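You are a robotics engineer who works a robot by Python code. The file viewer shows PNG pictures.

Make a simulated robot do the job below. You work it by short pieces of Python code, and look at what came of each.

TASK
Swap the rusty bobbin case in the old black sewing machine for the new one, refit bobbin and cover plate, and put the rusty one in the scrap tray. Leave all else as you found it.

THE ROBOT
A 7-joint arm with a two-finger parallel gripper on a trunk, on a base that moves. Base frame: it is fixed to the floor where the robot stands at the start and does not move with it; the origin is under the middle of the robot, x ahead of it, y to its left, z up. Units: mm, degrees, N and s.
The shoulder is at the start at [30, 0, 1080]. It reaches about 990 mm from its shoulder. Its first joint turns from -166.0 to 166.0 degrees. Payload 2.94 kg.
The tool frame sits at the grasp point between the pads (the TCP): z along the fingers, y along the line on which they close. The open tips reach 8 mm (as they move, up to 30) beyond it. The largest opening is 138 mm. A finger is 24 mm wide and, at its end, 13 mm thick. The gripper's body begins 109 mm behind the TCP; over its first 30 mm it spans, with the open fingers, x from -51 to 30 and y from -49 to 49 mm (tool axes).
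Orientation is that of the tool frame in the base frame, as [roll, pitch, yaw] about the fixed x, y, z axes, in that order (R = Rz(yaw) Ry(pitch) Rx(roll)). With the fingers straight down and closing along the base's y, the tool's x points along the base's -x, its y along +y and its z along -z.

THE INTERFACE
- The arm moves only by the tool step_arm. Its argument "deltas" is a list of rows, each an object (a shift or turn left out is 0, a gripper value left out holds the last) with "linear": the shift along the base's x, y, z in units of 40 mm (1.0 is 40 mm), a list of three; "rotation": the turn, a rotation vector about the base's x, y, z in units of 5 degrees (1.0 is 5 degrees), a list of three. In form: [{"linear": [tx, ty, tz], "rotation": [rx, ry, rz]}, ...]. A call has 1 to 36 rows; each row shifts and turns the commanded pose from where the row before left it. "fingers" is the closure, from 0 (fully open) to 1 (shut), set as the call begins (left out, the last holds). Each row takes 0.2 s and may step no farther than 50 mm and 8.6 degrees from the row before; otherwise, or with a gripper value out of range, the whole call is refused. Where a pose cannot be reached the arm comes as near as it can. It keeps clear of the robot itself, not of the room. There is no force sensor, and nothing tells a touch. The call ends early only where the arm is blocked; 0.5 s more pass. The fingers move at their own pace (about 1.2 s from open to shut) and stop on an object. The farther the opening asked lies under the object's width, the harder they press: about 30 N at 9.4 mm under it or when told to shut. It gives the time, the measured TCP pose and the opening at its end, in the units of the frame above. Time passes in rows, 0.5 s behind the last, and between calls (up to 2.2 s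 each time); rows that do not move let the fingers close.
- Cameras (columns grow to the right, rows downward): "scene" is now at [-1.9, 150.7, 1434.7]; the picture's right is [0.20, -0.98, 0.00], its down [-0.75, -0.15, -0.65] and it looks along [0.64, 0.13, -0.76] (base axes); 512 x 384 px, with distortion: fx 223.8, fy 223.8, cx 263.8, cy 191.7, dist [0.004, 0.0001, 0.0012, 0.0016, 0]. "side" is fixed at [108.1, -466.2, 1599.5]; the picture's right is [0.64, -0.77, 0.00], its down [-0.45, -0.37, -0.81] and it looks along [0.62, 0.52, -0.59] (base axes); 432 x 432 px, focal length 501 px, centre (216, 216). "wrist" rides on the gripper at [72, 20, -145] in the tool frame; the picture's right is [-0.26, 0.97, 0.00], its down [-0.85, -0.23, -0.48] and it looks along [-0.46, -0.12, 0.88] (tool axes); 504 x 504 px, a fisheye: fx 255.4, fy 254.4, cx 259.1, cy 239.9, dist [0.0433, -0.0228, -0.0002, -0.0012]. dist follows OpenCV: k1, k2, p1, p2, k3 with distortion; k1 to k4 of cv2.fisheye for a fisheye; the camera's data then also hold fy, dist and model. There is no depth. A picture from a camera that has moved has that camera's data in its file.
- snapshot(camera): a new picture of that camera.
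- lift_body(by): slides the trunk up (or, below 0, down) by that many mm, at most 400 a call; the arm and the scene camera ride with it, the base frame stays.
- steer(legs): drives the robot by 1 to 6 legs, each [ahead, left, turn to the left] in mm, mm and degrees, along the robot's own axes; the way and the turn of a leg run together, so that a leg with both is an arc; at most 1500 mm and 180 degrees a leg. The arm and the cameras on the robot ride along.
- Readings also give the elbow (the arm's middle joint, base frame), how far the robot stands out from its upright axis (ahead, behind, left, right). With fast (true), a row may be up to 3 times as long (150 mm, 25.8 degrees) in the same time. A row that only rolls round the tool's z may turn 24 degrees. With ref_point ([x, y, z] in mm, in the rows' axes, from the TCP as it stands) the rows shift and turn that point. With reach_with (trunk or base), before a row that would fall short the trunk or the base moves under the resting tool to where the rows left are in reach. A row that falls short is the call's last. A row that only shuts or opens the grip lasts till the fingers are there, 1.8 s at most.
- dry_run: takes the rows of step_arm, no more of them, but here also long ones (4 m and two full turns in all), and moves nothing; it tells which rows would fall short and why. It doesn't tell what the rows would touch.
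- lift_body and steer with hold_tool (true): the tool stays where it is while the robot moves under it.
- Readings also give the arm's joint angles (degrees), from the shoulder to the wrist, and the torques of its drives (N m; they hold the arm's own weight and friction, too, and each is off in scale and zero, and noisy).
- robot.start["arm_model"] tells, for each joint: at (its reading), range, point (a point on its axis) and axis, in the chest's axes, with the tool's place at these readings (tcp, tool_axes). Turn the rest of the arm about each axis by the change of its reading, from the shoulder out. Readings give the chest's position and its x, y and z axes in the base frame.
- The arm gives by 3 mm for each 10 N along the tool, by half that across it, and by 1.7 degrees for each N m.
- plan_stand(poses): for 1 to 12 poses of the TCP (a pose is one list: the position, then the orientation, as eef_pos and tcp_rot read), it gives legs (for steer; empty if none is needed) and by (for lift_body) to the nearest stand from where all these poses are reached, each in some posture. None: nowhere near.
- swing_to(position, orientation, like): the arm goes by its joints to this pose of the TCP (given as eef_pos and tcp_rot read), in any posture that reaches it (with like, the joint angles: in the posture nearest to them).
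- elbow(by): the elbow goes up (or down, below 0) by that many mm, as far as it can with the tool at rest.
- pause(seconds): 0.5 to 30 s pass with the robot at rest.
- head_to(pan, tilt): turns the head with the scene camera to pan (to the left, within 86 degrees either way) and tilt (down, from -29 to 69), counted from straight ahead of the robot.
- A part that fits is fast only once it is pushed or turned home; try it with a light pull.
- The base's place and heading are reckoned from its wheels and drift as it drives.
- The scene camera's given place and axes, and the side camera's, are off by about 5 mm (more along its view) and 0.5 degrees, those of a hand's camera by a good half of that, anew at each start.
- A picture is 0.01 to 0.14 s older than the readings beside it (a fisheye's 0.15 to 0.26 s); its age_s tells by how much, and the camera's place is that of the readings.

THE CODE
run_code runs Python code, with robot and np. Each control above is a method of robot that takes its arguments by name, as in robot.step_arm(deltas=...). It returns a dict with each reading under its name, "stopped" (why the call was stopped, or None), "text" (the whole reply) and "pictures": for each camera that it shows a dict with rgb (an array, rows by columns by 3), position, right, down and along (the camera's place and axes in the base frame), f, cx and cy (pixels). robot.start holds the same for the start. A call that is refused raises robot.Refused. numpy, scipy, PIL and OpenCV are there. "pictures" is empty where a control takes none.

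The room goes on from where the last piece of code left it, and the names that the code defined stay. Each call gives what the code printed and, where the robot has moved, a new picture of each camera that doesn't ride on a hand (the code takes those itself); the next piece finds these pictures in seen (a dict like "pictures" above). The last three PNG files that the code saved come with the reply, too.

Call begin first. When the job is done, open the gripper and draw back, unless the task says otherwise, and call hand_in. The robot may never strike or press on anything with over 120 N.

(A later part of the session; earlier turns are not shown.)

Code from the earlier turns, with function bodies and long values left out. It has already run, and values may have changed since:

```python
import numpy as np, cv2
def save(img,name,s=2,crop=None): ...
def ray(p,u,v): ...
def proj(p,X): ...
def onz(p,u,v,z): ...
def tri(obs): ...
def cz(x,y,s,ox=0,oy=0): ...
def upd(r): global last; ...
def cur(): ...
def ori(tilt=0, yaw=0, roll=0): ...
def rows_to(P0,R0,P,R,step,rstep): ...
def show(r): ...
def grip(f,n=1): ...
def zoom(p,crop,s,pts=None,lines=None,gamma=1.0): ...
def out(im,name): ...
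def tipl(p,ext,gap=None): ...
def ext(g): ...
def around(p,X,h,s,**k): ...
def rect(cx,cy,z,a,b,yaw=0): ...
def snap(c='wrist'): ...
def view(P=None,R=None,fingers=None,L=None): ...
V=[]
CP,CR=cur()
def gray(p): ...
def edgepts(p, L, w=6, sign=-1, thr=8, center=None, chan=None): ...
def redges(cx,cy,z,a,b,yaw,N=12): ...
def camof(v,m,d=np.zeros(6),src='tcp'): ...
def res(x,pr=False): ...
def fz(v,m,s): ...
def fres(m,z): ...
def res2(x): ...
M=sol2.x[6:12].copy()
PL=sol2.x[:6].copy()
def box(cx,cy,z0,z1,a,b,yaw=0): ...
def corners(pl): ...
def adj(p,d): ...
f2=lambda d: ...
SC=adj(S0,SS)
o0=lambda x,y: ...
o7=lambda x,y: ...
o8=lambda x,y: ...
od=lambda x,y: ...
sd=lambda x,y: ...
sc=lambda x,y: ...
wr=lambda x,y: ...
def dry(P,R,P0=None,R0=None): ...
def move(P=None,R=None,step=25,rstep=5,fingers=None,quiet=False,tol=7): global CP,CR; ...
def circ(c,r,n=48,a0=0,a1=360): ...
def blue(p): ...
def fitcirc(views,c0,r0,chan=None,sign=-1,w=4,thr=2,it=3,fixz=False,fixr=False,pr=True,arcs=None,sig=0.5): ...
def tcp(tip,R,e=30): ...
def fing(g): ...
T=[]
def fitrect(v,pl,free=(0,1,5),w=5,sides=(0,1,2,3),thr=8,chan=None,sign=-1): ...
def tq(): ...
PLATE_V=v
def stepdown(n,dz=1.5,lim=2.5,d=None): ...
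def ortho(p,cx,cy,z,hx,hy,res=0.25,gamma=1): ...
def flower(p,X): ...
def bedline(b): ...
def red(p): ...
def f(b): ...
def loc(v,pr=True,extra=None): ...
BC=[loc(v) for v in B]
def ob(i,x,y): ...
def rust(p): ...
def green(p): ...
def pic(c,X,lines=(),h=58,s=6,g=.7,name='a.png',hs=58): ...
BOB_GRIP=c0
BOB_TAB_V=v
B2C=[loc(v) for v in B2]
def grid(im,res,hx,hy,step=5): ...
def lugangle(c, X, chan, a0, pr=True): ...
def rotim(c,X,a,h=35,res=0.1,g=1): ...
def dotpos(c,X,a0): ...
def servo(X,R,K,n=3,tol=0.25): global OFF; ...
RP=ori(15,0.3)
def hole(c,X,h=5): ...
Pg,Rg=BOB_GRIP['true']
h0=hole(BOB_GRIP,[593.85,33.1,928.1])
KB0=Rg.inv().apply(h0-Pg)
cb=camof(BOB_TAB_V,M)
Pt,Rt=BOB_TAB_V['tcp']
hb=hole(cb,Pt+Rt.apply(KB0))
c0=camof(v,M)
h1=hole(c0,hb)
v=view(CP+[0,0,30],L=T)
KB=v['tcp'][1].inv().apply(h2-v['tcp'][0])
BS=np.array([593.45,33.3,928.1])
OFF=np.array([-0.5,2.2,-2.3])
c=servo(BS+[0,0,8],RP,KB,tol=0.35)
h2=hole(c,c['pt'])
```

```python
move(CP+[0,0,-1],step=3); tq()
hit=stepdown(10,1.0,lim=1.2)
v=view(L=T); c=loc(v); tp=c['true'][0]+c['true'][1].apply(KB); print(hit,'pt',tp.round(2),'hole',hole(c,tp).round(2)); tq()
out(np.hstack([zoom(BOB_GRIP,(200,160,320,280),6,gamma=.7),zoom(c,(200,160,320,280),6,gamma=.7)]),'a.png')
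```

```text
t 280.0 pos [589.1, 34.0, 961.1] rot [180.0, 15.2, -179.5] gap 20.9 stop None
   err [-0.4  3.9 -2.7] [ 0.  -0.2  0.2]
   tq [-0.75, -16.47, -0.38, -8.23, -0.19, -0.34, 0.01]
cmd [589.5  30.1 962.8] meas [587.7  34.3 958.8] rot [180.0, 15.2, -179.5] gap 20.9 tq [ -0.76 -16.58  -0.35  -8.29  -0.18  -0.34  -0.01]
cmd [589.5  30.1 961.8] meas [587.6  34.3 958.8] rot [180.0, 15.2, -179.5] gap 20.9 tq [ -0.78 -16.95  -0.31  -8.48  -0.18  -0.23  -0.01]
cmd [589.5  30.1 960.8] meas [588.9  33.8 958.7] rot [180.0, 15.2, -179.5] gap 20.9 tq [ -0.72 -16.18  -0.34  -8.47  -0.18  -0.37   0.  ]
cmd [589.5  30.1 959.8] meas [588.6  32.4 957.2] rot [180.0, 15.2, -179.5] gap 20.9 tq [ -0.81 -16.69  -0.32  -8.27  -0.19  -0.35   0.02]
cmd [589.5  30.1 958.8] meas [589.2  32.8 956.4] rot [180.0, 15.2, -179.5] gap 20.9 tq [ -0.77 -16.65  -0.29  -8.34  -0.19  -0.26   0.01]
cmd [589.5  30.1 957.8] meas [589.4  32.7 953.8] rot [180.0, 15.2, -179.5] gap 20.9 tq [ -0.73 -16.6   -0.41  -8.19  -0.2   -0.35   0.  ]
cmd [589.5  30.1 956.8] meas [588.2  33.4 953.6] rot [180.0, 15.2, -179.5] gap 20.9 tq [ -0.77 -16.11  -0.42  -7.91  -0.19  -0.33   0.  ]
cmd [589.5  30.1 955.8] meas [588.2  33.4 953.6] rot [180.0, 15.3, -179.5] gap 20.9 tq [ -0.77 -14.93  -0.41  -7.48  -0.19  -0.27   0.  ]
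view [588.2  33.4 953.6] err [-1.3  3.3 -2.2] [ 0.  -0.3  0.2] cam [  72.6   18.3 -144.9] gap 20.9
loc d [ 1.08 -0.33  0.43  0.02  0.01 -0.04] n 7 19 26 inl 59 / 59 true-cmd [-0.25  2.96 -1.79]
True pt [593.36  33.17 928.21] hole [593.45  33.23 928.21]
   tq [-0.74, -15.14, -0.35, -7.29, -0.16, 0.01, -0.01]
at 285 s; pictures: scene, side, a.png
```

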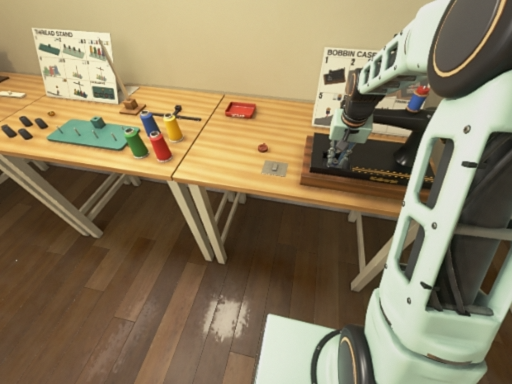

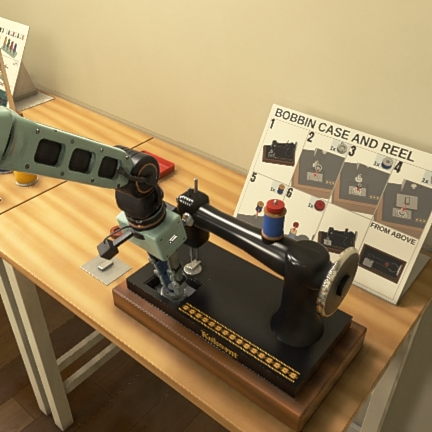

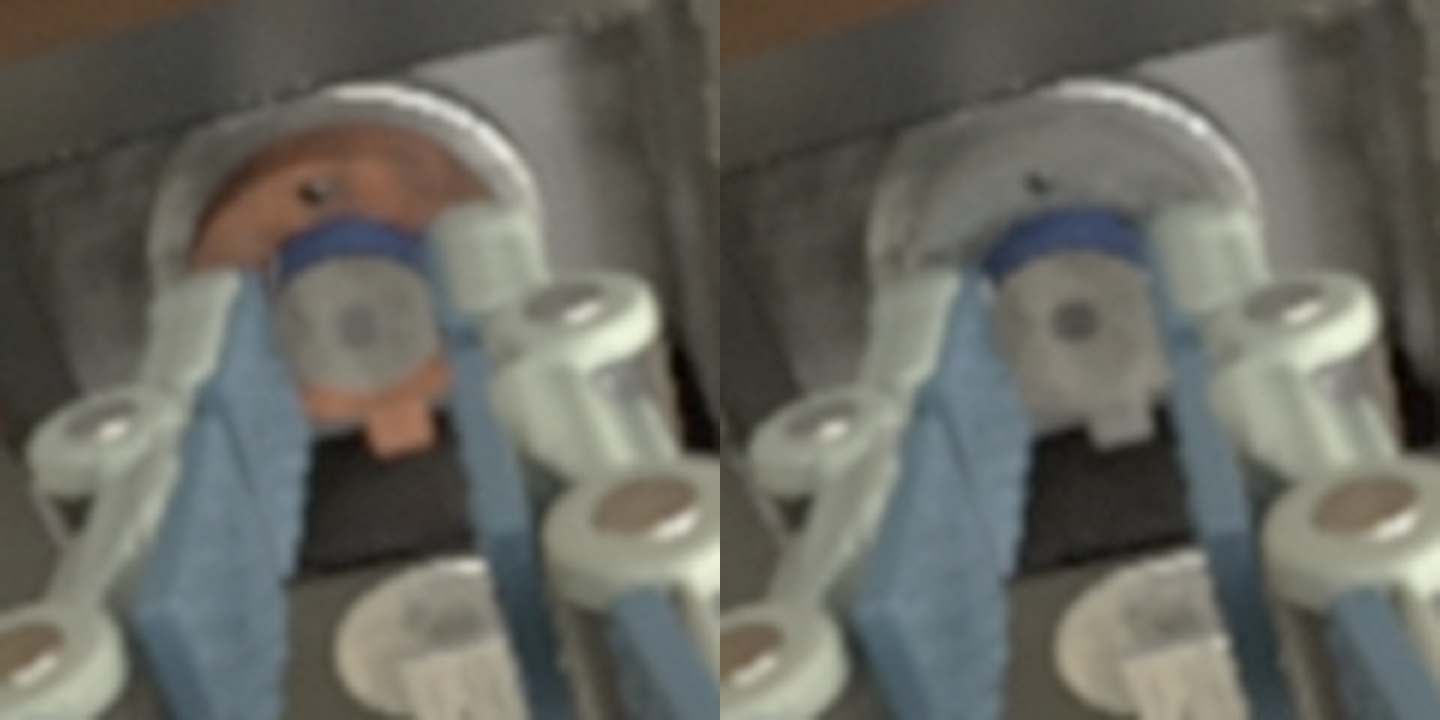

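```python
move(CP+[0,0,1.2],step=2); tq()
grip(fing(29),3); tq()
move(CP+[0,0,15],step=4)
move(CP+[-5,0,20],step=8)
B4=[]
view([584,31,990],ori(15),fingers=0.3,L=B4)
view([560,31,985],ori(30),L=B4)
view([550,-7,1000],ori(20,25),L=B4)
view([540,31,1060],ori(0),L=B4)
B4C=[loc(v) for v in B4]
print('bobbin top',tri([(v,*proj(v,hole(v,BS))[0]) for v in B4C]))
for v in B4C: print(hole(v,BS).round(2))
ims=[around(v,[594,33,920],43,8,gamma=.7,lines=[circ([593.3,33.3,921.7],20),circ(BS,10.25)]) for v in B4C]
out(np.vstack([np.hstack(ims[i:i+2]) for i in (0,2)]),'a.png')
ims=[ortho(v,593.6,33.2,934,50,55,0.2,.55) for v in (B4C[0],B4C[3],B2C[1],B2C[3],BC[5],B2C[2])]
for im in ims:
    for X in corners(PL): cv2.circle(im,(int(round((33.2+55-X[1])/.2)),int(round((593.6+50-X[0])/.2))),2,(255,0,0),-1)
out(np.vstack([np.hstack(ims[:3]),np.hstack(ims[3:])]),'b.png')
```

```text
t 284.9 pos [588.2, 33.4, 953.7] rot [180.0, 15.2, -179.5] gap 20.9 stop None
   err [-1.3  3.3 -3.3] [ 0.  -0.2  0.2]
   tq [-0.65, -16.73, -0.34, -7.91, -0.14, -0.05, -0.03]
t 285.9 pos [587.9, 33.4, 954.1] rot [180.0, 15.2, -179.5] gap 28.5 stop None
   tq [-0.77, -15.76, -0.29, -8.17, -0.17, -0.22, 0.0]
t 287.2 pos [591.5, 33.0, 968.1] rot [180.0, 15.2, -179.4] gap 28.5 stop None
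   err [ 2.   2.9 -3.9] [ 0.  -0.2  0.3]
t 288.2 pos [584.2, 33.5, 990.0] rot [180.0, 15.2, -179.4] gap 28.5 stop None
   err [-0.3  3.4 -2. ] [ 0.  -0.2  0.3]
view [583.7  34.2 987.7] err [-0.3  3.2 -2.3] [ 0.1  -0.4   0.13] cam [  71.5   19.9 -144.6] gap 96.1
view [560.3  33.8 982.8] err [ 0.3  2.8 -2.2] [ 0.  -0.3  0.1] cam [  71.6   18.7 -145. ] gap 96.1
view [548.3  -3.2 997.3] err [-1.7  3.8 -2.7] [ 0.13 -0.27  0.1 ] cam [  71.9   18.8 -142.9] gap 96.1
view [ 540.    33.  1057.5] err [ 0.   2.  -2.5] [ 0.2 -0.5  0. ] cam [  71.3   20.8 -143.7] gap 96.1
loc d [-0.22  0.3  -0.37  0.01  0.02  0.05] n 7 30 12 inl 56 / 56 true-cmd [-0.52  3.5  -2.67]
loc d [-0.87  0.14 -0.1   0.02  0.03  0.04] n 7 30 11 inl 53 / 55 true-cmd [-0.57  2.94 -2.3 ]
loc d [ 0.29 -0.23  0.93  0.05 -0.04 -0.  ] n 7 30 14 inl 57 / 58 true-cmd [-1.41  3.57 -1.77]
loc d [ 0.35  0.74  0.37 -0.02 -0.    0.02] n 5 30 12 inl 52 / 52 true-cmd [ 0.35  2.74 -2.13]
bobbin top (array([593.2,  32.9, 928. ]), [0.0, 0.1, 0.0, 0.1])
[593.11  32.93 928.1 ]
[593.06  33.05 928.1 ]
[593.13  32.96 928.1 ]
[593.18  32.84 928.1 ]
crop origin 212 147 scale 8
crop origin 215 152 scale 8
crop origin 237 166 scale 8
crop origin 227 175 scale 8
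at 297 s; pictures: scene, side, a.png, b.png
```

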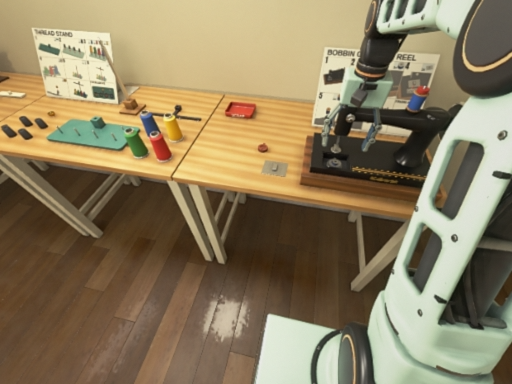

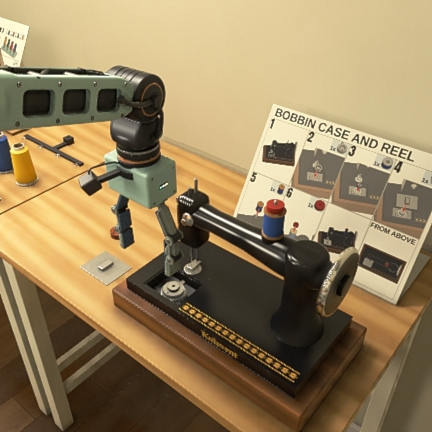

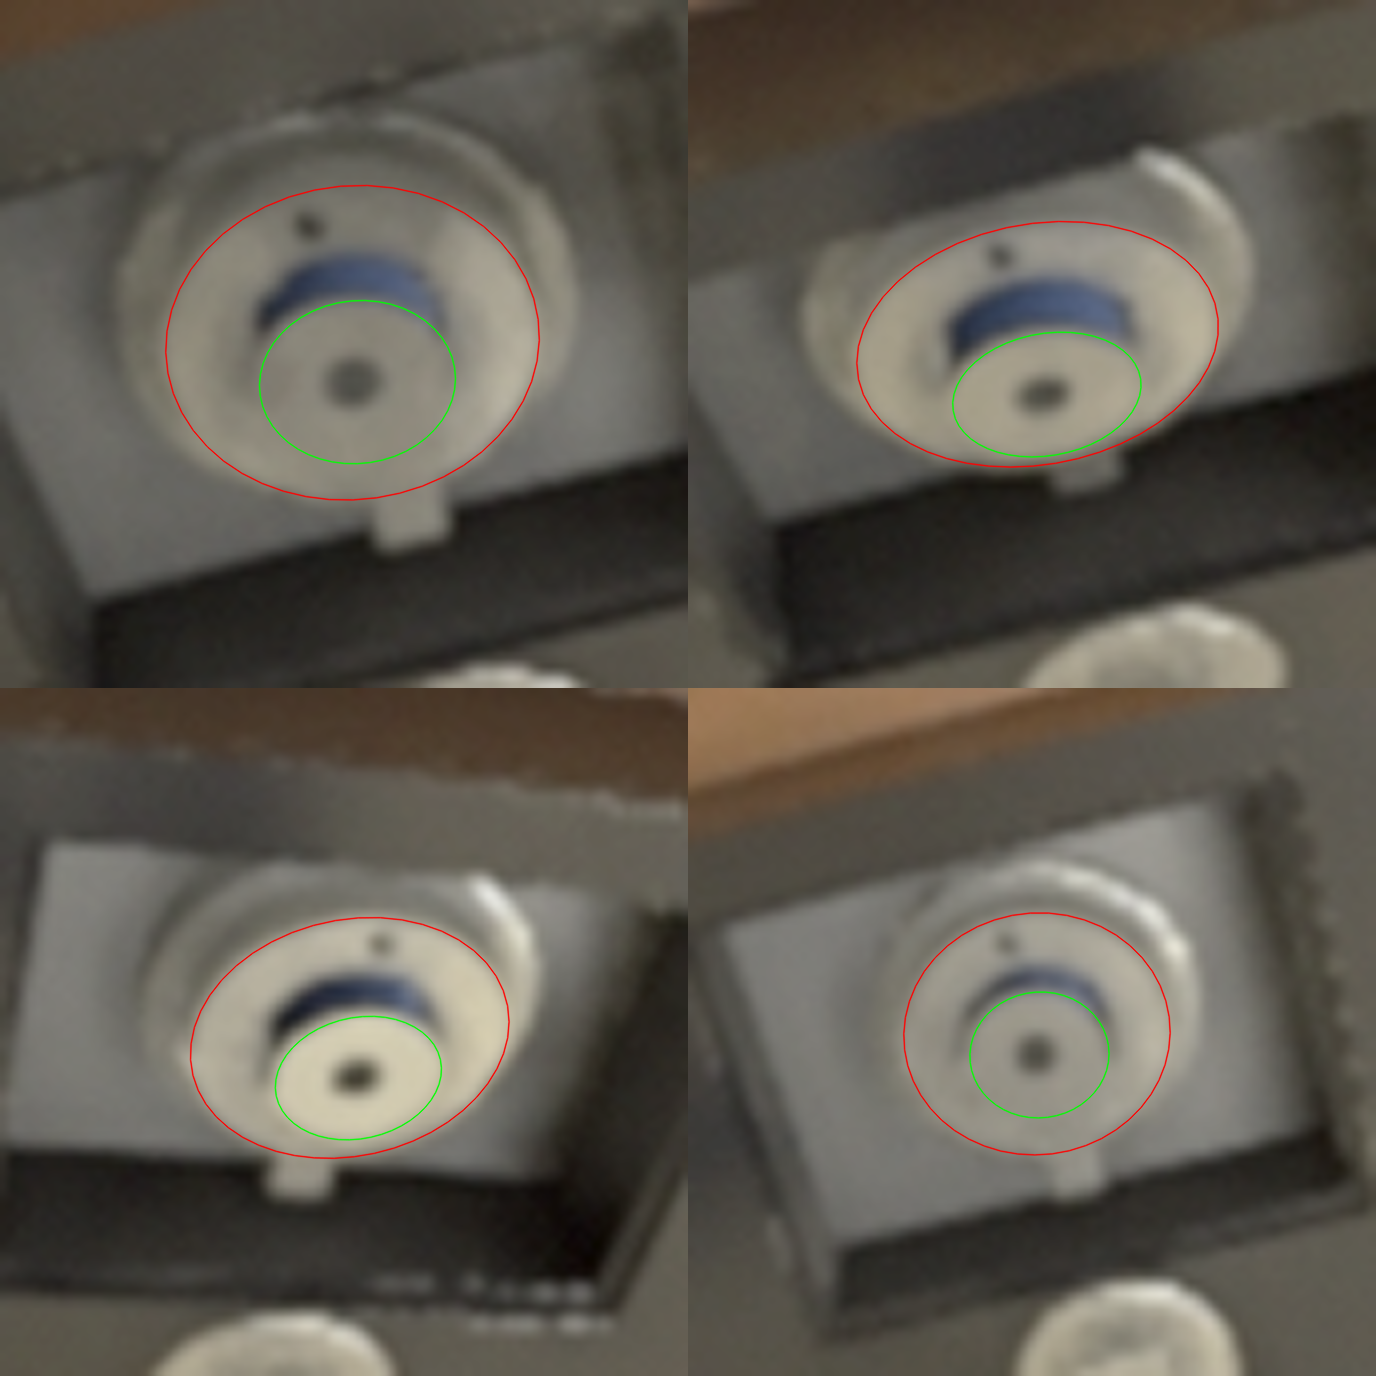

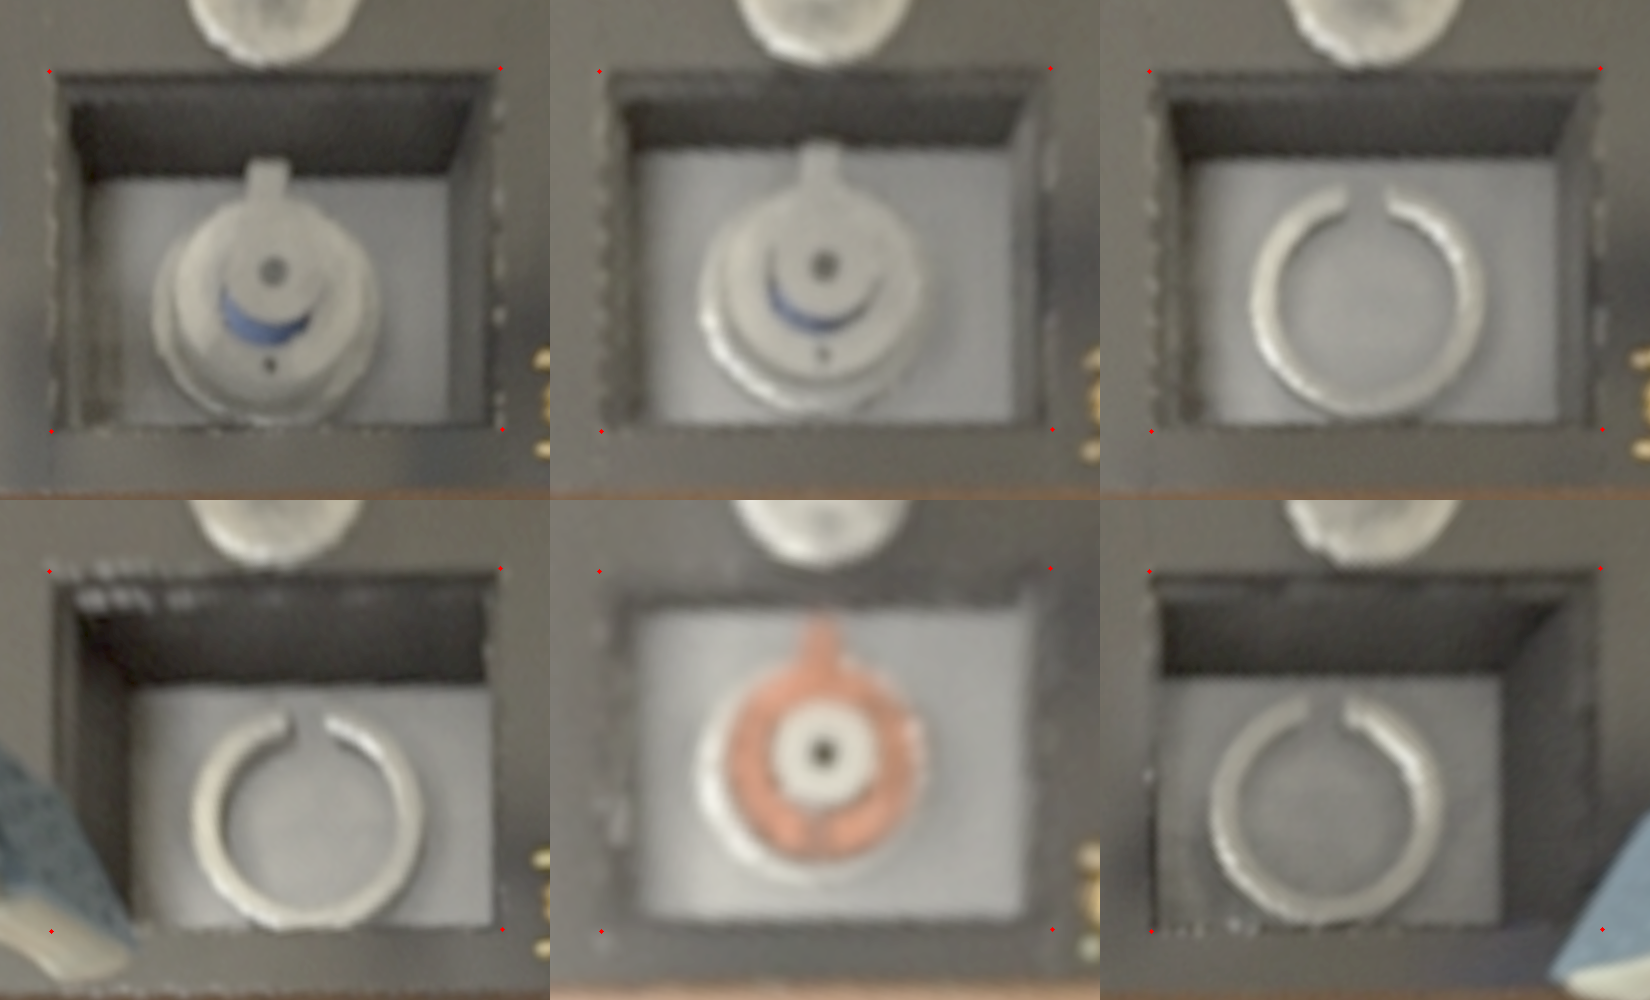

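```python
c0=loc(PLATE_V); PL0=fitrect(c0,[593.6,33.2,933.1,72.04,90.17,0.33],(0,1,5)); Pg,Rg=c0['true']
KP0=Rg.inv().apply(PL0[:3]-Pg); print('first grip: plate in tool',KP0.round(2),'tool',Pg.round(2),Rg.as_euler('xyz',degrees=True).round(2))
for t in T[:2]:
    fitrect(loc(t),[593.6,33.2,933.1,72.04,90.17,0.33],(0,1,5))
move([540,31,1030],RP); move([560,230,1010],fingers=fing(28))
v=view([582,231,912],L=T); c=camof(v,M)
pl=fitrect(c,[590.5,233.5,861.3,72.04,90.17,0.3],(0,1,5),chan=blue(v),thr=2)
pl2=fitrect(c,pl,(0,1,2,5),chan=blue(v),thr=2)
out(around(c,pl[:3],87,4,lines=[rect(*pl)]),'a.png')
```

```text
loc d [ 0.02  0.85  0.59  0.01  0.06 -0.01] n 7 16 26 inl 56 / 56 true-cmd [ 0.54 -2.02 -0.5 ]
rect [593.87  32.94 933.1   72.04  90.17   0.46] n 78 med px 0.13
first grip: plate in tool [ 0.97 -0.2  33.41] tool [586.02  33.15 965.59] [-179.91   15.24 -179.71]
loc d [ 0.28 -0.87  0.68  0.03  0.03 -0.05] n 7 22 26 inl 61 / 62 true-cmd [ 0.85 -2.53 -1.1 ]
rect [593.85  32.97 933.1   72.04  90.17   0.5 ] n 83 med px 0.13
loc d [ 1.11 -0.49  0.26  0.03  0.03 -0.06] n 7 23 26 inl 63 / 63 true-cmd [ 0.63 -1.96 -1.23]
rect [593.88  32.95 933.1   72.04  90.17   0.54] n 79 med px 0.13
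t 297.9 pos [540.6, 34.0, 1028.1] rot [-179.9, 15.0, -179.5] gap 96.1 stop None
   err [ 0.6  3.  -1.9] [-0.1  -0.    0.17]
t 300.2 pos [560.1, 233.4, 1008.3] rot [-180.0, 15.0, -179.7] gap 27.9 stop None
   err [ 0.1  3.4 -1.7] [-0. -0.  0.]
view [581.9 233.6 910.8] err [-0.1  2.6 -1.2] [-0.1  -0.    0.07] cam [  72.6   19.1 -143.9] gap 27.9
rect [590.3  233.97 861.3   72.04  90.17   0.48] n 83 med px 0.23
rect [590.97 234.09 859.85  72.04  90.17   0.44] n 83 med px 0.11
crop origin 172 112 scale 4
at 302 s; pictures: scene, side, a.png
```

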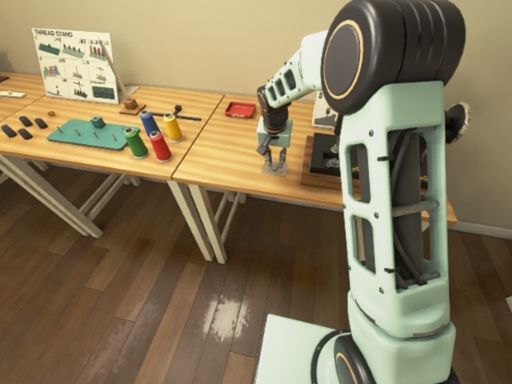

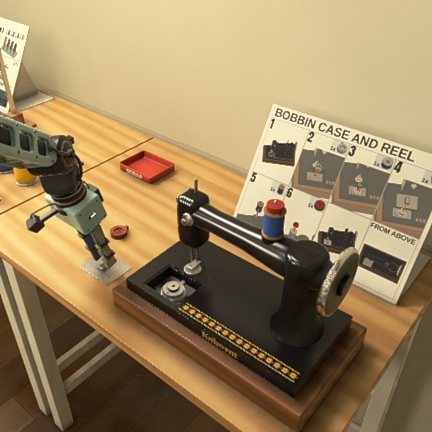

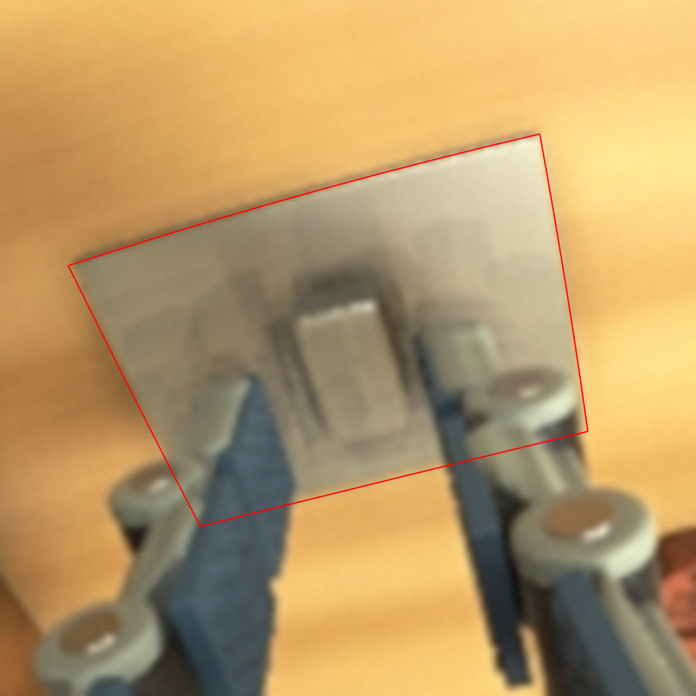

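```python
move([582.6,231.3,900],step=4); tq()
hit=stepdown(8,1.0,lim=1.0); print(hit)
move(CP+[0,0,0.3],step=2)
grip(fing(3),4); tq()
v=view(L=T); c0=camof(v,M)
pl=fitrect(c0,[590.5,233.5,861.3,72.04,90.17,0.3],(0,1,5),chan=blue(v),thr=2)
print('in tool',v['tcp'][1].inv().apply(pl[:3]-v['tcp'][0]).round(2))
move(CP+[0,0,10],step=3)
v=view(CP+[0,0,30],L=T); c=camof(v,M); tq()
out(np.hstack([zoom(x_,(170,130,350,290),3) for x_ in(PLATE_V,c0,c)]),'a.png')
```

```text
t 303.4 pos [581.5, 234.9, 897.8] rot [-179.8, 15.0, -179.6] gap 27.9 stop None
   err [-1.1  3.6 -2.2] [-0.19 -0.    0.05]
   tq [-0.75, -19.33, -0.1, -7.89, -0.37, -0.24, 0.03]
cmd [582.6 231.3 899. ] meas [582.3 235.2 896.2] rot [-179.9, 15.0, -179.6] gap 27.9 tq [ -0.95 -19.09  -0.09  -7.93  -0.39  -0.26   0.02]
cmd [582.6 231.3 898. ] meas [581.8 235.8 895.7] rot [-179.9, 15.0, -179.6] gap 27.9 tq [ -0.93 -19.11  -0.06  -7.93  -0.41  -0.24   0.04]
cmd [582.6 231.3 897. ] meas [582.1 235.5 894.4] rot [-179.9, 15.0, -179.6] gap 27.9 tq [ -0.98 -19.15  -0.1   -7.95  -0.39  -0.23   0.03]
cmd [582.6 231.3 896. ] meas [582.1 235.6 893.9] rot [-179.9, 15.1, -179.6] gap 27.9 tq [ -0.88 -18.73  -0.1   -7.45  -0.36  -0.16   0.01]
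cmd [582.6 231.3 895. ] meas [582.5 235.6 893.9] rot [-179.9, 15.1, -179.6] gap 27.9 tq [ -0.89 -16.62  -0.11  -7.42  -0.27  -0.03  -0.01]
True
t 305.8 pos [582.3, 235.1, 894.0] rot [-179.9, 15.1, -179.6] gap 27.9 stop None
   err [-0.3  3.8 -1.3] [-0.1  -0.1   0.07]
t 307.4 pos [582.0, 235.4, 893.6] rot [-179.9, 15.1, -179.6] gap 15.8 stop None
   tq [-0.81, -17.65, 0.14, -6.8, -0.24, 0.11, -0.02]
view [582.  235.4 893.6] err [-0.6  4.1 -1.7] [-0.1  -0.1   0.07] cam [  72.    18.6 -144.6] gap 15.8
rect [589.7  234.8  861.3   72.04  90.17   0.54] n 81 med px 0.2
in tool [ 0.99 -0.6  33.19]
t 309.6 pos [582.8, 234.2, 902.6] rot [-179.9, 15.0, -179.6] gap 15.8 stop None
   err [ 0.2  2.9 -2.7] [-0.1  -0.    0.07]
view [581.5 234.4 933. ] err [-1.1  3.1 -2.3] [-0.1  -0.    0.07] cam [  71.1   20.  -143. ] gap 15.8
   tq [-0.69, -19.78, 0.07, -8.97, -0.36, -0.25, -0.02]
at 311 s; pictures: scene, side, a.png
```

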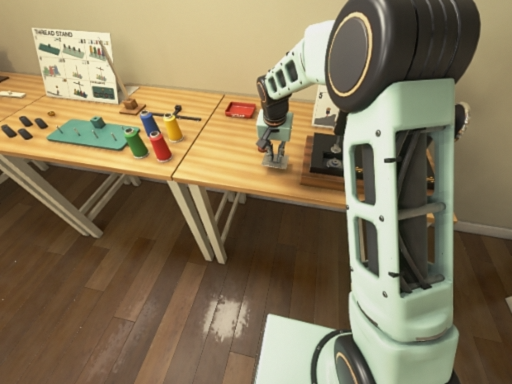

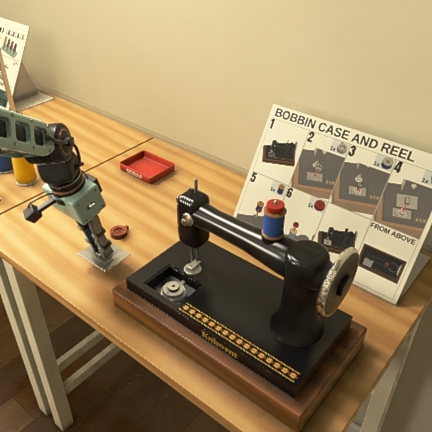

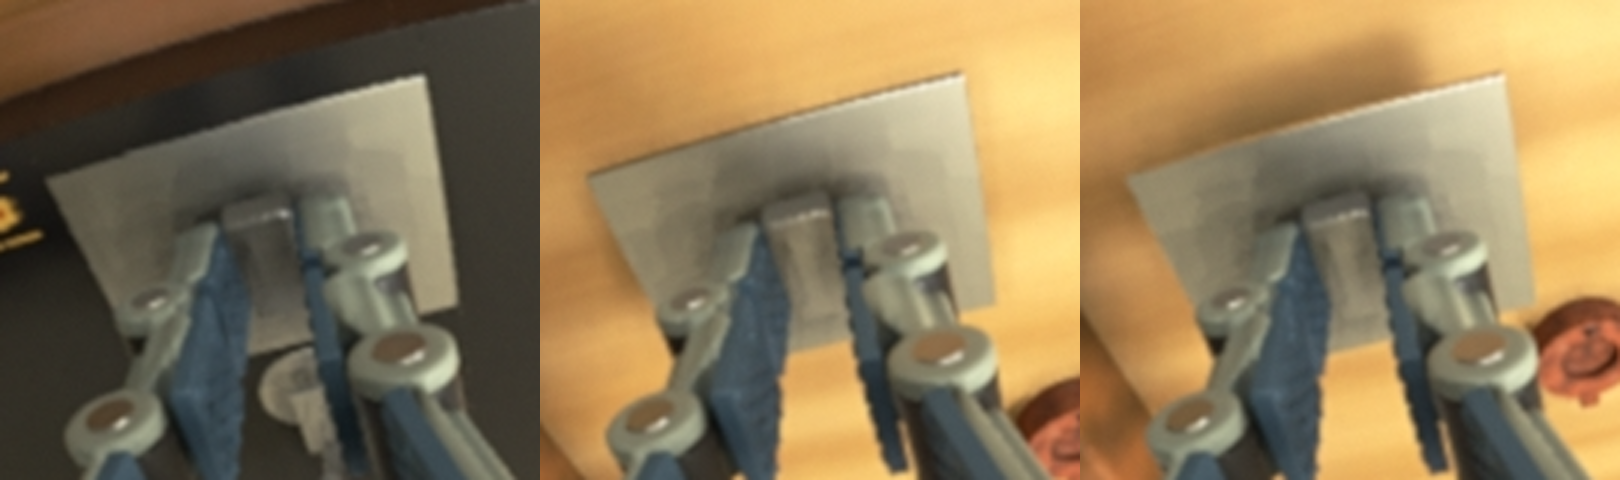

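```python
move([560,225,1015],step=15); move([560,30,1015],step=15)
KP=np.array([0.97,-0.3,33.3]); PT=np.array([593.87,32.95,933.1])
OFF=np.array([-0.3,3.1,-2.6])
move(PT+[-4,0,35]-RP.apply(KP)-OFF,RP,step=10)
c=servo(PT+[0,0,16],RP,KP,n=1,tol=0.6)
c=servo(PT+[0,0,6],RP,KP,n=2,tol=0.35)
pl=fitrect(c,np.r_[c['pt'],72.04,90.17,0.4],(0,1,5),w=3)
pl2=fitrect(c,pl,(0,1,2,5),w=3)
pl3=fitrect(c,pl,(0,1,5),w=3,sides=(0,1,3))
pl4=fitrect(loc(PLATE_V),PL0,(0,1,5),w=3,sides=(0,1,3))
out(around(c,pl[:3],87,7,gamma=.7,lines=[rect(*pl)]),'a.png')
```

```text
t 312.9 pos [559.8, 228.0, 1014.1] rot [-179.9, 15.1, -179.6] gap 15.8 stop None
   err [-0.2  3.  -0.9] [-0.1  -0.1   0.07]
t 315.9 pos [559.9, 33.1, 1012.7] rot [-179.9, 15.0, -179.6] gap 15.8 stop None
   err [-0.1  3.1 -2.3] [-0.1  -0.    0.07]
t 317.0 pos [581.9, 33.5, 1000.4] rot [179.9, 15.4, -179.6] gap 15.8 stop None
   err [-0.6  3.4 -2.7] [ 0.1  -0.4   0.13]
view [585.5  33.4 981.8] err [-1.   3.3 -2.3] [ 0.1  -0.4   0.13] cam [  70.8   18.4 -145.3] gap 15.8
loc d [ 0.67 -0.51  0.04 -0.03  0.06 -0.01] n 7 5 26 inl 45 / 45 true-cmd [-0.32  2.78 -2.28]
  pt [594.05  32.69 949.47] err [ 0.18 -0.26  0.37] rot [ 179.93   15.34 -179.6 ]
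view [587.5  32.9 972. ] err [ 1.   2.8 -2.1] [ 0.1  -0.4   0.13] cam [  72.8   19.3 -144.8] gap 15.8
loc d [-1.21 -0.07  0.02  0.01  0.05 -0.03] n 7 11 26 inl 51 / 51 true-cmd [-0.19  2.72 -2.09]
  pt [594.17  32.64 939.65] err [ 0.3  -0.31  0.55] rot [ 179.89   15.35 -179.63]
rect [593.76  32.72 939.65  72.04  90.17   0.4 ] n 74 med px 0.1
rect [594.06  32.79 939.06  72.04  90.17   0.41] n 75 med px 0.07
rect [593.89  32.73 939.65  72.04  90.17   0.25] n 51 med px 0.19
loc d [ 0.02  0.85  0.59  0.01  0.06 -0.01] n 7 16 26 inl 56 / 56 true-cmd [ 0.54 -2.02 -0.5 ]
rect [593.56  32.94 933.1   72.04  90.17   0.32] n 54 med px 0.13
crop origin 172 124 scale 7
at 320 s; pictures: scene, side, a.png
```

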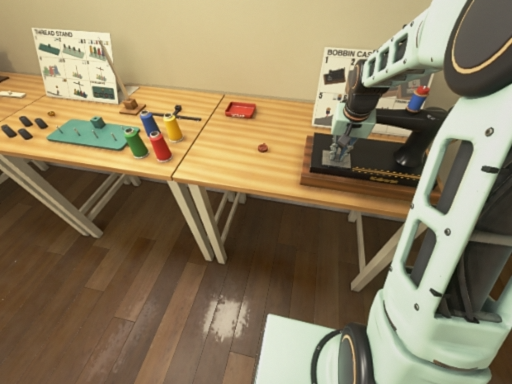

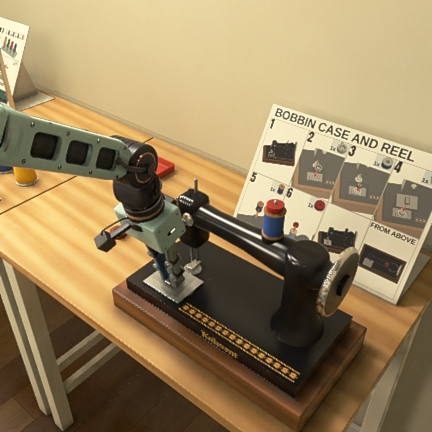

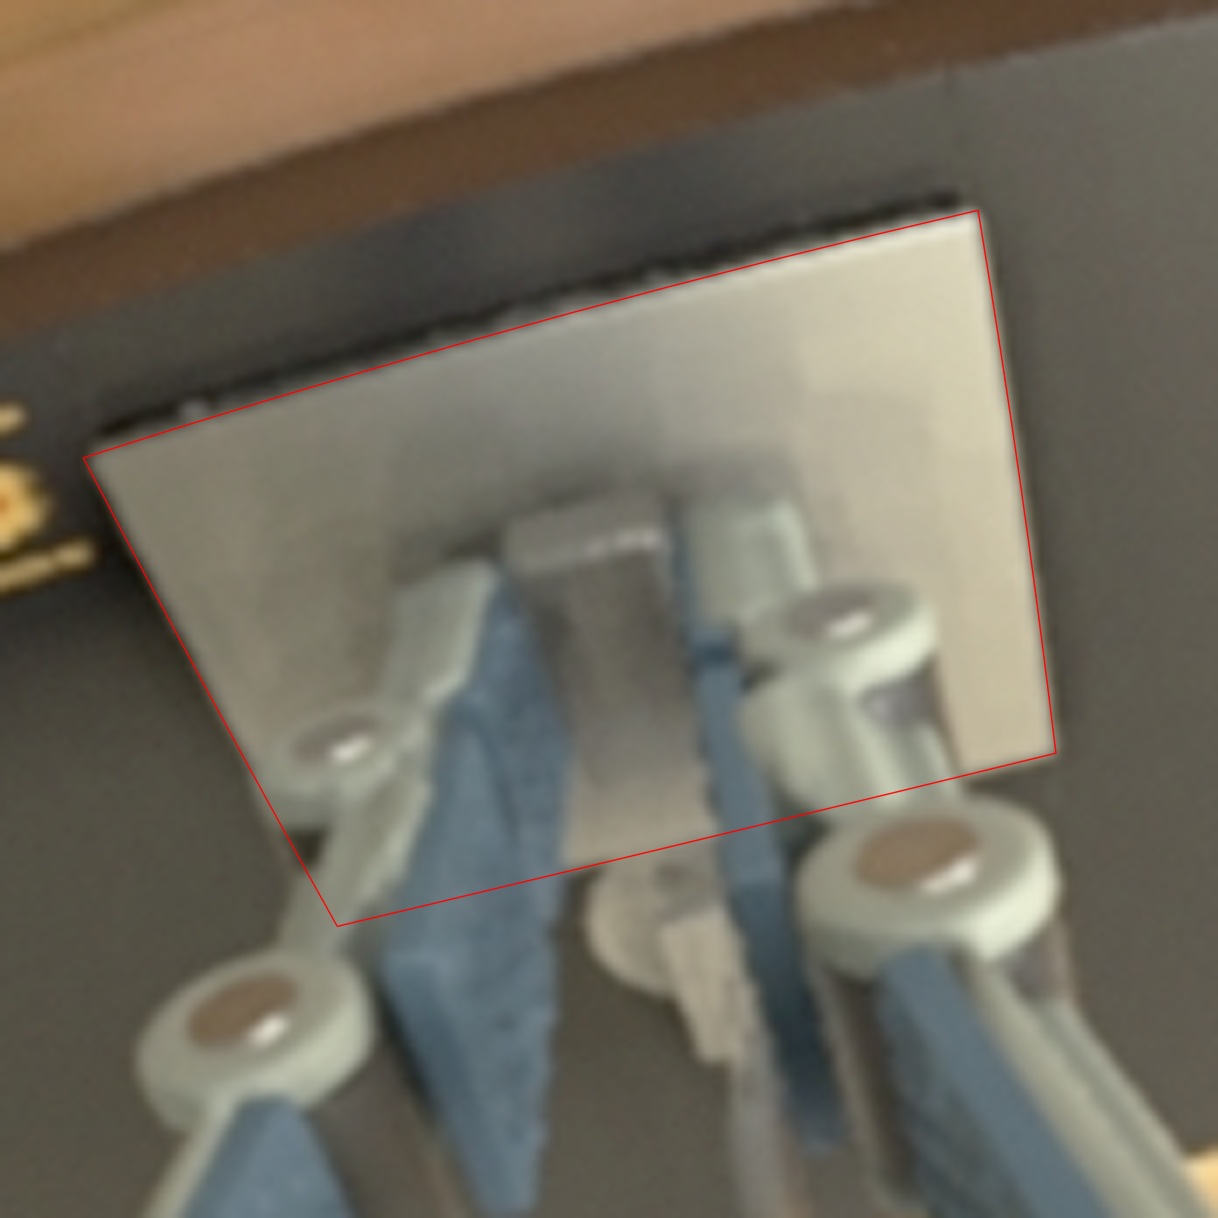

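```python
move(CP+[-0.25,0.25,-1],step=3); tq()
hit=stepdown(9,1.0,lim=1.5)
v=view(L=T); c=loc(v); tp=c['true'][0]+c['true'][1].apply(KP); print(hit,'pt',tp.round(2),c['true'][1].as_euler('xyz',degrees=True).round(2)); tq()
pl=fitrect(c,np.r_[tp,72.04,90.17,0.4],(0,1,5),w=3)
pl2=fitrect(c,pl,(0,1,2,5),w=3)
fitrect(loc(PLATE_V),PL0,(0,1,2,5),w=3)
out(np.hstack([zoom(x_,(170,130,350,290),4,gamma=.7) for x_ in(PLATE_V,c)]),'a.png')
```

```text
t 320.4 pos [588.1, 34.0, 970.7] rot [179.9, 15.4, -179.6] gap 15.8 stop None
   err [ 1.9  3.6 -2.4] [ 0.1  -0.4   0.13]
   tq [-0.8, -17.02, -0.14, -9.03, -0.2, -0.3, -0.01]
cmd [586.2  30.4 972.1] meas [585.6  34.2 969.3] rot [179.9, 15.4, -179.6] gap 15.8 tq [ -0.43 -16.78  -0.06  -9.41  -0.09  -0.27  -0.06]
cmd [586.2  30.4 971.1] meas [585.9  33.  969.1] rot [179.9, 15.4, -179.6] gap 15.8 tq [ -0.77 -16.45  -0.11  -9.05  -0.21  -0.47   0.  ]
cmd [586.2  30.4 970.1] meas [585.8  33.1 967. ] rot [179.9, 15.4, -179.6] gap 15.8 tq [ -0.47 -17.13  -0.2   -8.32  -0.17  -0.13   0.02]
cmd [586.2  30.4 969.1] meas [586.3  33.4 967.3] rot [179.9, 15.4, -179.6] gap 15.8 tq [ -0.77 -16.49  -0.12  -8.66  -0.24  -0.44  -0.01]
cmd [586.2  30.4 968.1] meas [586.   34.7 965.1] rot [180.0, 15.1, -179.6] gap 15.8 tq [ -1.03 -17.07  -0.15  -8.19  -0.32  -0.61   0.09]
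cmd [586.2  30.4 967.1] meas [586.   34.7 965.1] rot [180.0, 15.2, -179.6] gap 15.8 tq [ -0.51 -15.35  -0.09  -6.49  -0.16   0.08  -0.04]
cmd [586.2  30.4 966.1] meas [586.   34.7 965.1] rot [180.0, 15.2, -179.6] gap 15.8 tq [ -1.09 -13.6   -0.23  -6.78  -0.23   0.03   0.04]
view [586.   34.7 965.1] err [-0.2  4.3 -1. ] [ 0.  -0.2  0.1] cam [  72.5   18.  -145.1] gap 15.8
loc d [ 0.26 -1.56  0.57  0.02  0.08  0.03] n 7 16 26 inl 56 / 56 true-cmd [ 0.02  2.78 -0.44]
True pt [594.01  32.91 933.27] [ 179.98   15.12 -179.57]
   tq [-0.76, -14.37, -0.14, -6.52, -0.18, -0.24, 0.01]
rect [593.72  32.93 933.27  72.04  90.17   0.45] n 78 med px 0.16
rect [594.06  33.01 932.62  72.04  90.17   0.47] n 78 med px 0.06
loc d [ 0.02  0.85  0.59  0.01  0.06 -0.01] n 7 16 26 inl 56 / 56 true-cmd [ 0.54 -2.02 -0.5 ]
rect [594.13  32.97 932.61  72.04  90.17   0.47] n 79 med px 0.08
at 325 s; pictures: scene, side, a.png
```

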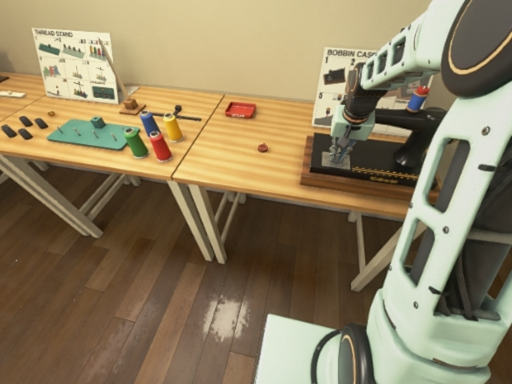

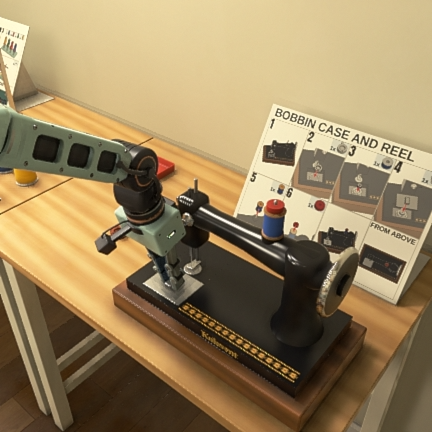

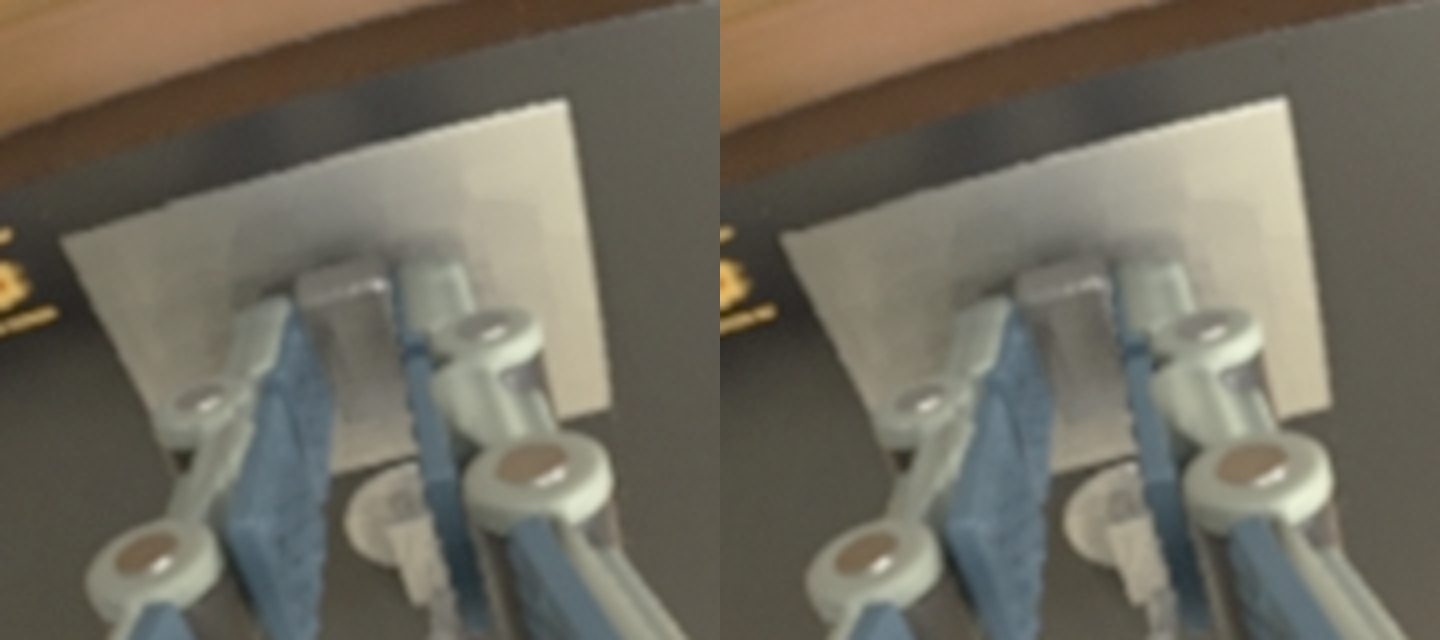

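```python
move(CP+[0,0,2.0],step=2); tq()
grip(fing(25),3); tq()
move(CP+[0,0,15],step=4)
move(CP+[-8,0,20],step=8)
B5=[]
view([560,30,1002],ori(20),fingers=0.1,L=B5)
view([540,30,1002],ori(35),L=B5)
view([530,-48,1022],ori(20,30),L=B5)
view([520,30,1022],ori(0),L=B5)
B5C=[loc(v) for v in B5]; VO=[loc(V[i]) for i in (1,0,3,6)]
for a_,b_ in zip(VO,B5C):
    fitrect(a_,PL,(0,1,2,5),w=3); fitrect(b_,PL,(0,1,2,5),w=3); print()
out(np.vstack([np.hstack([around(v,PL[:3],66,3,gamma=.7) for v in L_]) for L_ in (VO,B5C)]),'a.png')
```

```text
t 325.5 pos [586.0, 34.7, 965.1] rot [180.0, 15.2, -179.6] gap 15.8 stop None
   err [-0.2  4.3 -3. ] [ 0.  -0.2  0.1]
   tq [-0.74, -16.65, -0.01, -7.91, -0.18, -0.18, 0.0]
t 326.5 pos [586.1, 34.6, 965.8] rot [180.0, 15.2, -179.6] gap 25.2 stop None
   tq [-0.15, -15.58, -0.62, -7.75, -0.38, -0.11, -0.03]
t 327.6 pos [586.0, 34.4, 981.2] rot [180.0, 15.2, -179.6] gap 25.2 stop None
   err [-0.2  4.  -1.9] [ 0.  -0.2  0.1]
t 328.7 pos [577.4, 32.3, 999.4] rot [180.0, 15.2, -179.6] gap 25.2 stop None
   err [-0.8  1.9 -3.7] [ 0.  -0.2  0.1]
view [ 558.9   33.  1000.2] err [-1.1  3.  -1.8] [-0.09 -0.4   0.47] cam [  72.2   19.8 -143.5] gap 124.0
view [539.2  32.9 998.8] err [-0.8  2.9 -3.2] [-0.33 -0.3   0.07] cam [  72.2   18.3 -144.9] gap 124.0
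view [ 529.7  -44.6 1020.2] err [-0.3  3.4 -1.8] [-0.04 -0.49  0.1 ] cam [  72.2   18.6 -145.1] gap 124.0
view [ 520.6   33.7 1020.9] err [ 0.6  3.7 -1.1] [ 0.3 -0.5  0. ] cam [  71.8   19.5 -143.6] gap 124.0
loc d [-0.05 -0.68 -0.23  0.05  0.01 -0.02] n 7 30 20 inl 64 / 64 true-cmd [-1.15  2.32 -2.03]
loc d [-0.72 -0.14  0.73 -0.    0.01  0.02] n 4 30 26 inl 64 / 64 true-cmd [-1.52  2.76 -2.47]
loc d [-0.8  -0.29  1.05  0.05  0.02  0.13] n 7 30 19 inl 63 / 63 true-cmd [-1.1   3.11 -0.75]
loc d [ 0.36  0.13 -0.31 -0.01  0.01  0.02] n 2 30 26 inl 60 / 60 true-cmd [ 0.96  3.83 -1.41]
loc d [ 0.51 -0.94 -0.02  0.02  0.01 -0.02] n 7 30 20 inl 64 / 64 true-cmd [-0.89 -0.84  0.58]
loc d [-0.69 -0.37  0.05 -0.02  0.02  0.03] n 7 30 26 inl 70 / 70 true-cmd [-0.89 -0.27  0.65]
loc d [ 0.09 -0.17 -0.06  0.    0.   -0.02] n 7 30 19 inl 63 / 63 true-cmd [-1.01 -0.37  2.14]
loc d [-1.14  0.88  0.28  0.02  0.03 -0.02] n 3 30 26 inl 62 / 62 true-cmd [-0.74  0.48  1.18]
rect [594.08  32.99 932.65  72.04  90.17   0.35] n 96 med px 0.05
rect [593.95  33.08 932.78  72.04  90.17   0.48] n 96 med px 0.05

rect [593.86  33.16 933.02  72.04  90.17   0.38] n 96 med px 0.07
rect [593.75  33.18 933.02  72.04  90.17   0.46] n 96 med px 0.09

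rect [593.05  33.07 933.55  72.04  90.17   0.1 ] n 96 med px 0.12
rect [593.18  33.15 933.38  72.04  90.17   0.16] n 96 med px 0.11

rect [593.92  33.18 932.86  72.04  90.17   0.32] n 96 med px 0.07
rect [593.88  33.08 932.84  72.04  90.17   0.36] n 96 med px 0.06

crop origin 197 138 scale 3
crop origin 196 131 scale 3
crop origin 237 157 scale 3
crop origin 212 188 scale 3
crop origin 197 138 scale 3
crop origin 196 131 scale 3
crop origin 237 157 scale 3
crop origin 210 187 scale 3
at 338 s; pictures: scene, side, a.png
```

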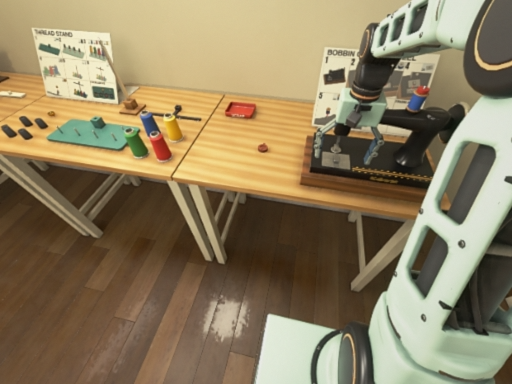

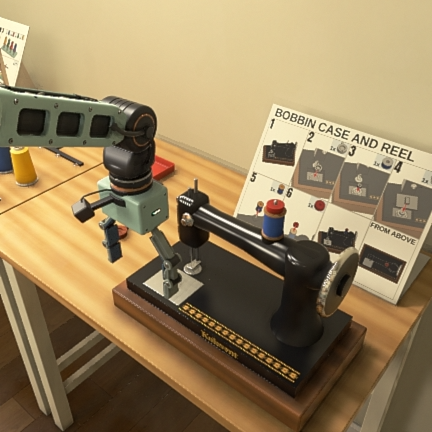

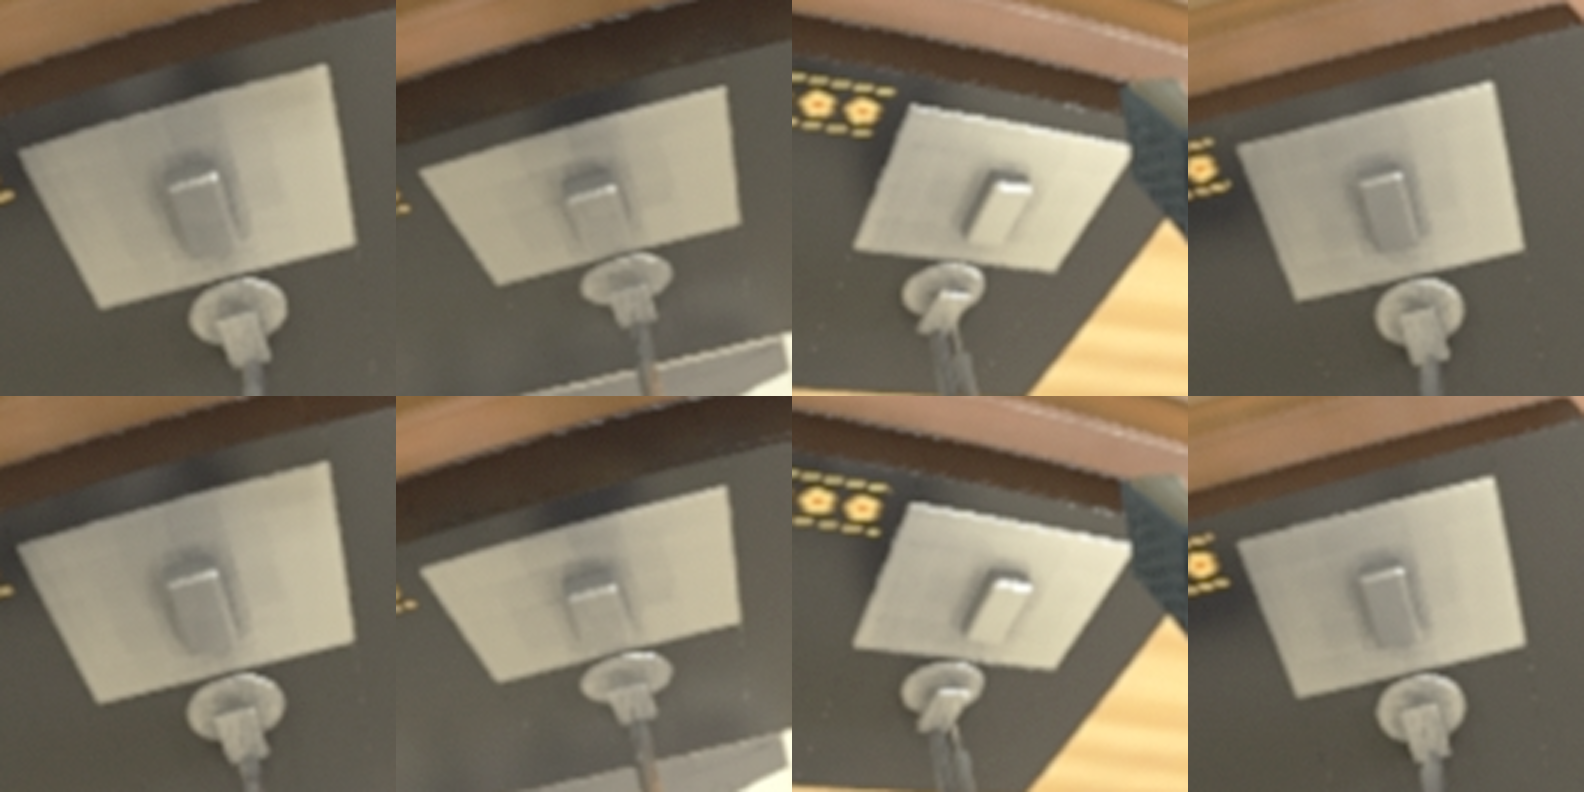

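```python
print('feet',onz(SC,210,261,0).round(),onz(SC,222,263,0).round(),onz(SC,355,290,0).round(),'table edge',onz(SC,250,193,860).round(),onz(SC,180,180,860).round())
RT=ori(28,0)
move([540,30,1040],ori(15)); move([580,290,1020],RT,fingers=fing(56))
v=view(tcp([690,298,900],RT),RT,L=T); c=camof(v,M)
xr2=fitcirc([c],[686,302,872.3],20,lambda p:p['rgb'][...,1].astype(float),sign=1,w=6,fixz=True,sig=0.001,arcs=[(-110,110)])
out(around(c,xr2[:3],58,6,lines=[circ(xr2[:3],20)]),'a.png')
r=robot.head_to(pan=80,tilt=65); p=snap('scene'); save(p['rgb'],'b.png',2)
robot.head_to(pan=11.4,tilt=49.6)
pose=list(tcp([925,456,875],RT))+list(RT.as_euler('xyz',degrees=True))
print(robot.plan_stand(poses=[[float(x) for x in pose]])['text'])
```

```text
feet [522. 631.  -0.] [525. 548.   0.] [ 525. -300.    0.] table edge [457. 296. 860.] [467. 552. 860.]
t 338.8 pos [541.7, 34.0, 1038.2] rot [179.9, 15.3, 180.0] gap 124.0 stop None
   err [ 1.7  4.  -1.8] [ 0.1  -0.3   0.03]
t 341.4 pos [579.6, 292.3, 1018.9] rot [-179.8, 28.3, -179.8] gap 56.4 stop None
   err [-0.4  2.3 -1.1] [-0.18 -0.3   0.11]
view [675.2 300.4 924.5] err [-0.7  2.4 -2. ] [-0.09 -0.4   0.25] cam [  72.    20.5 -144.6] gap 56.4
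circle [685.47 301.17 872.3   19.94] n [46] med 0.33 [[-0.0, -0.0, -0.0]]
crop origin 197 128 scale 6
legs: [[300.0, 150.0, 0.0]]
by: 0.0
at 347 s; pictures: scene, side, a.png, b.png
```

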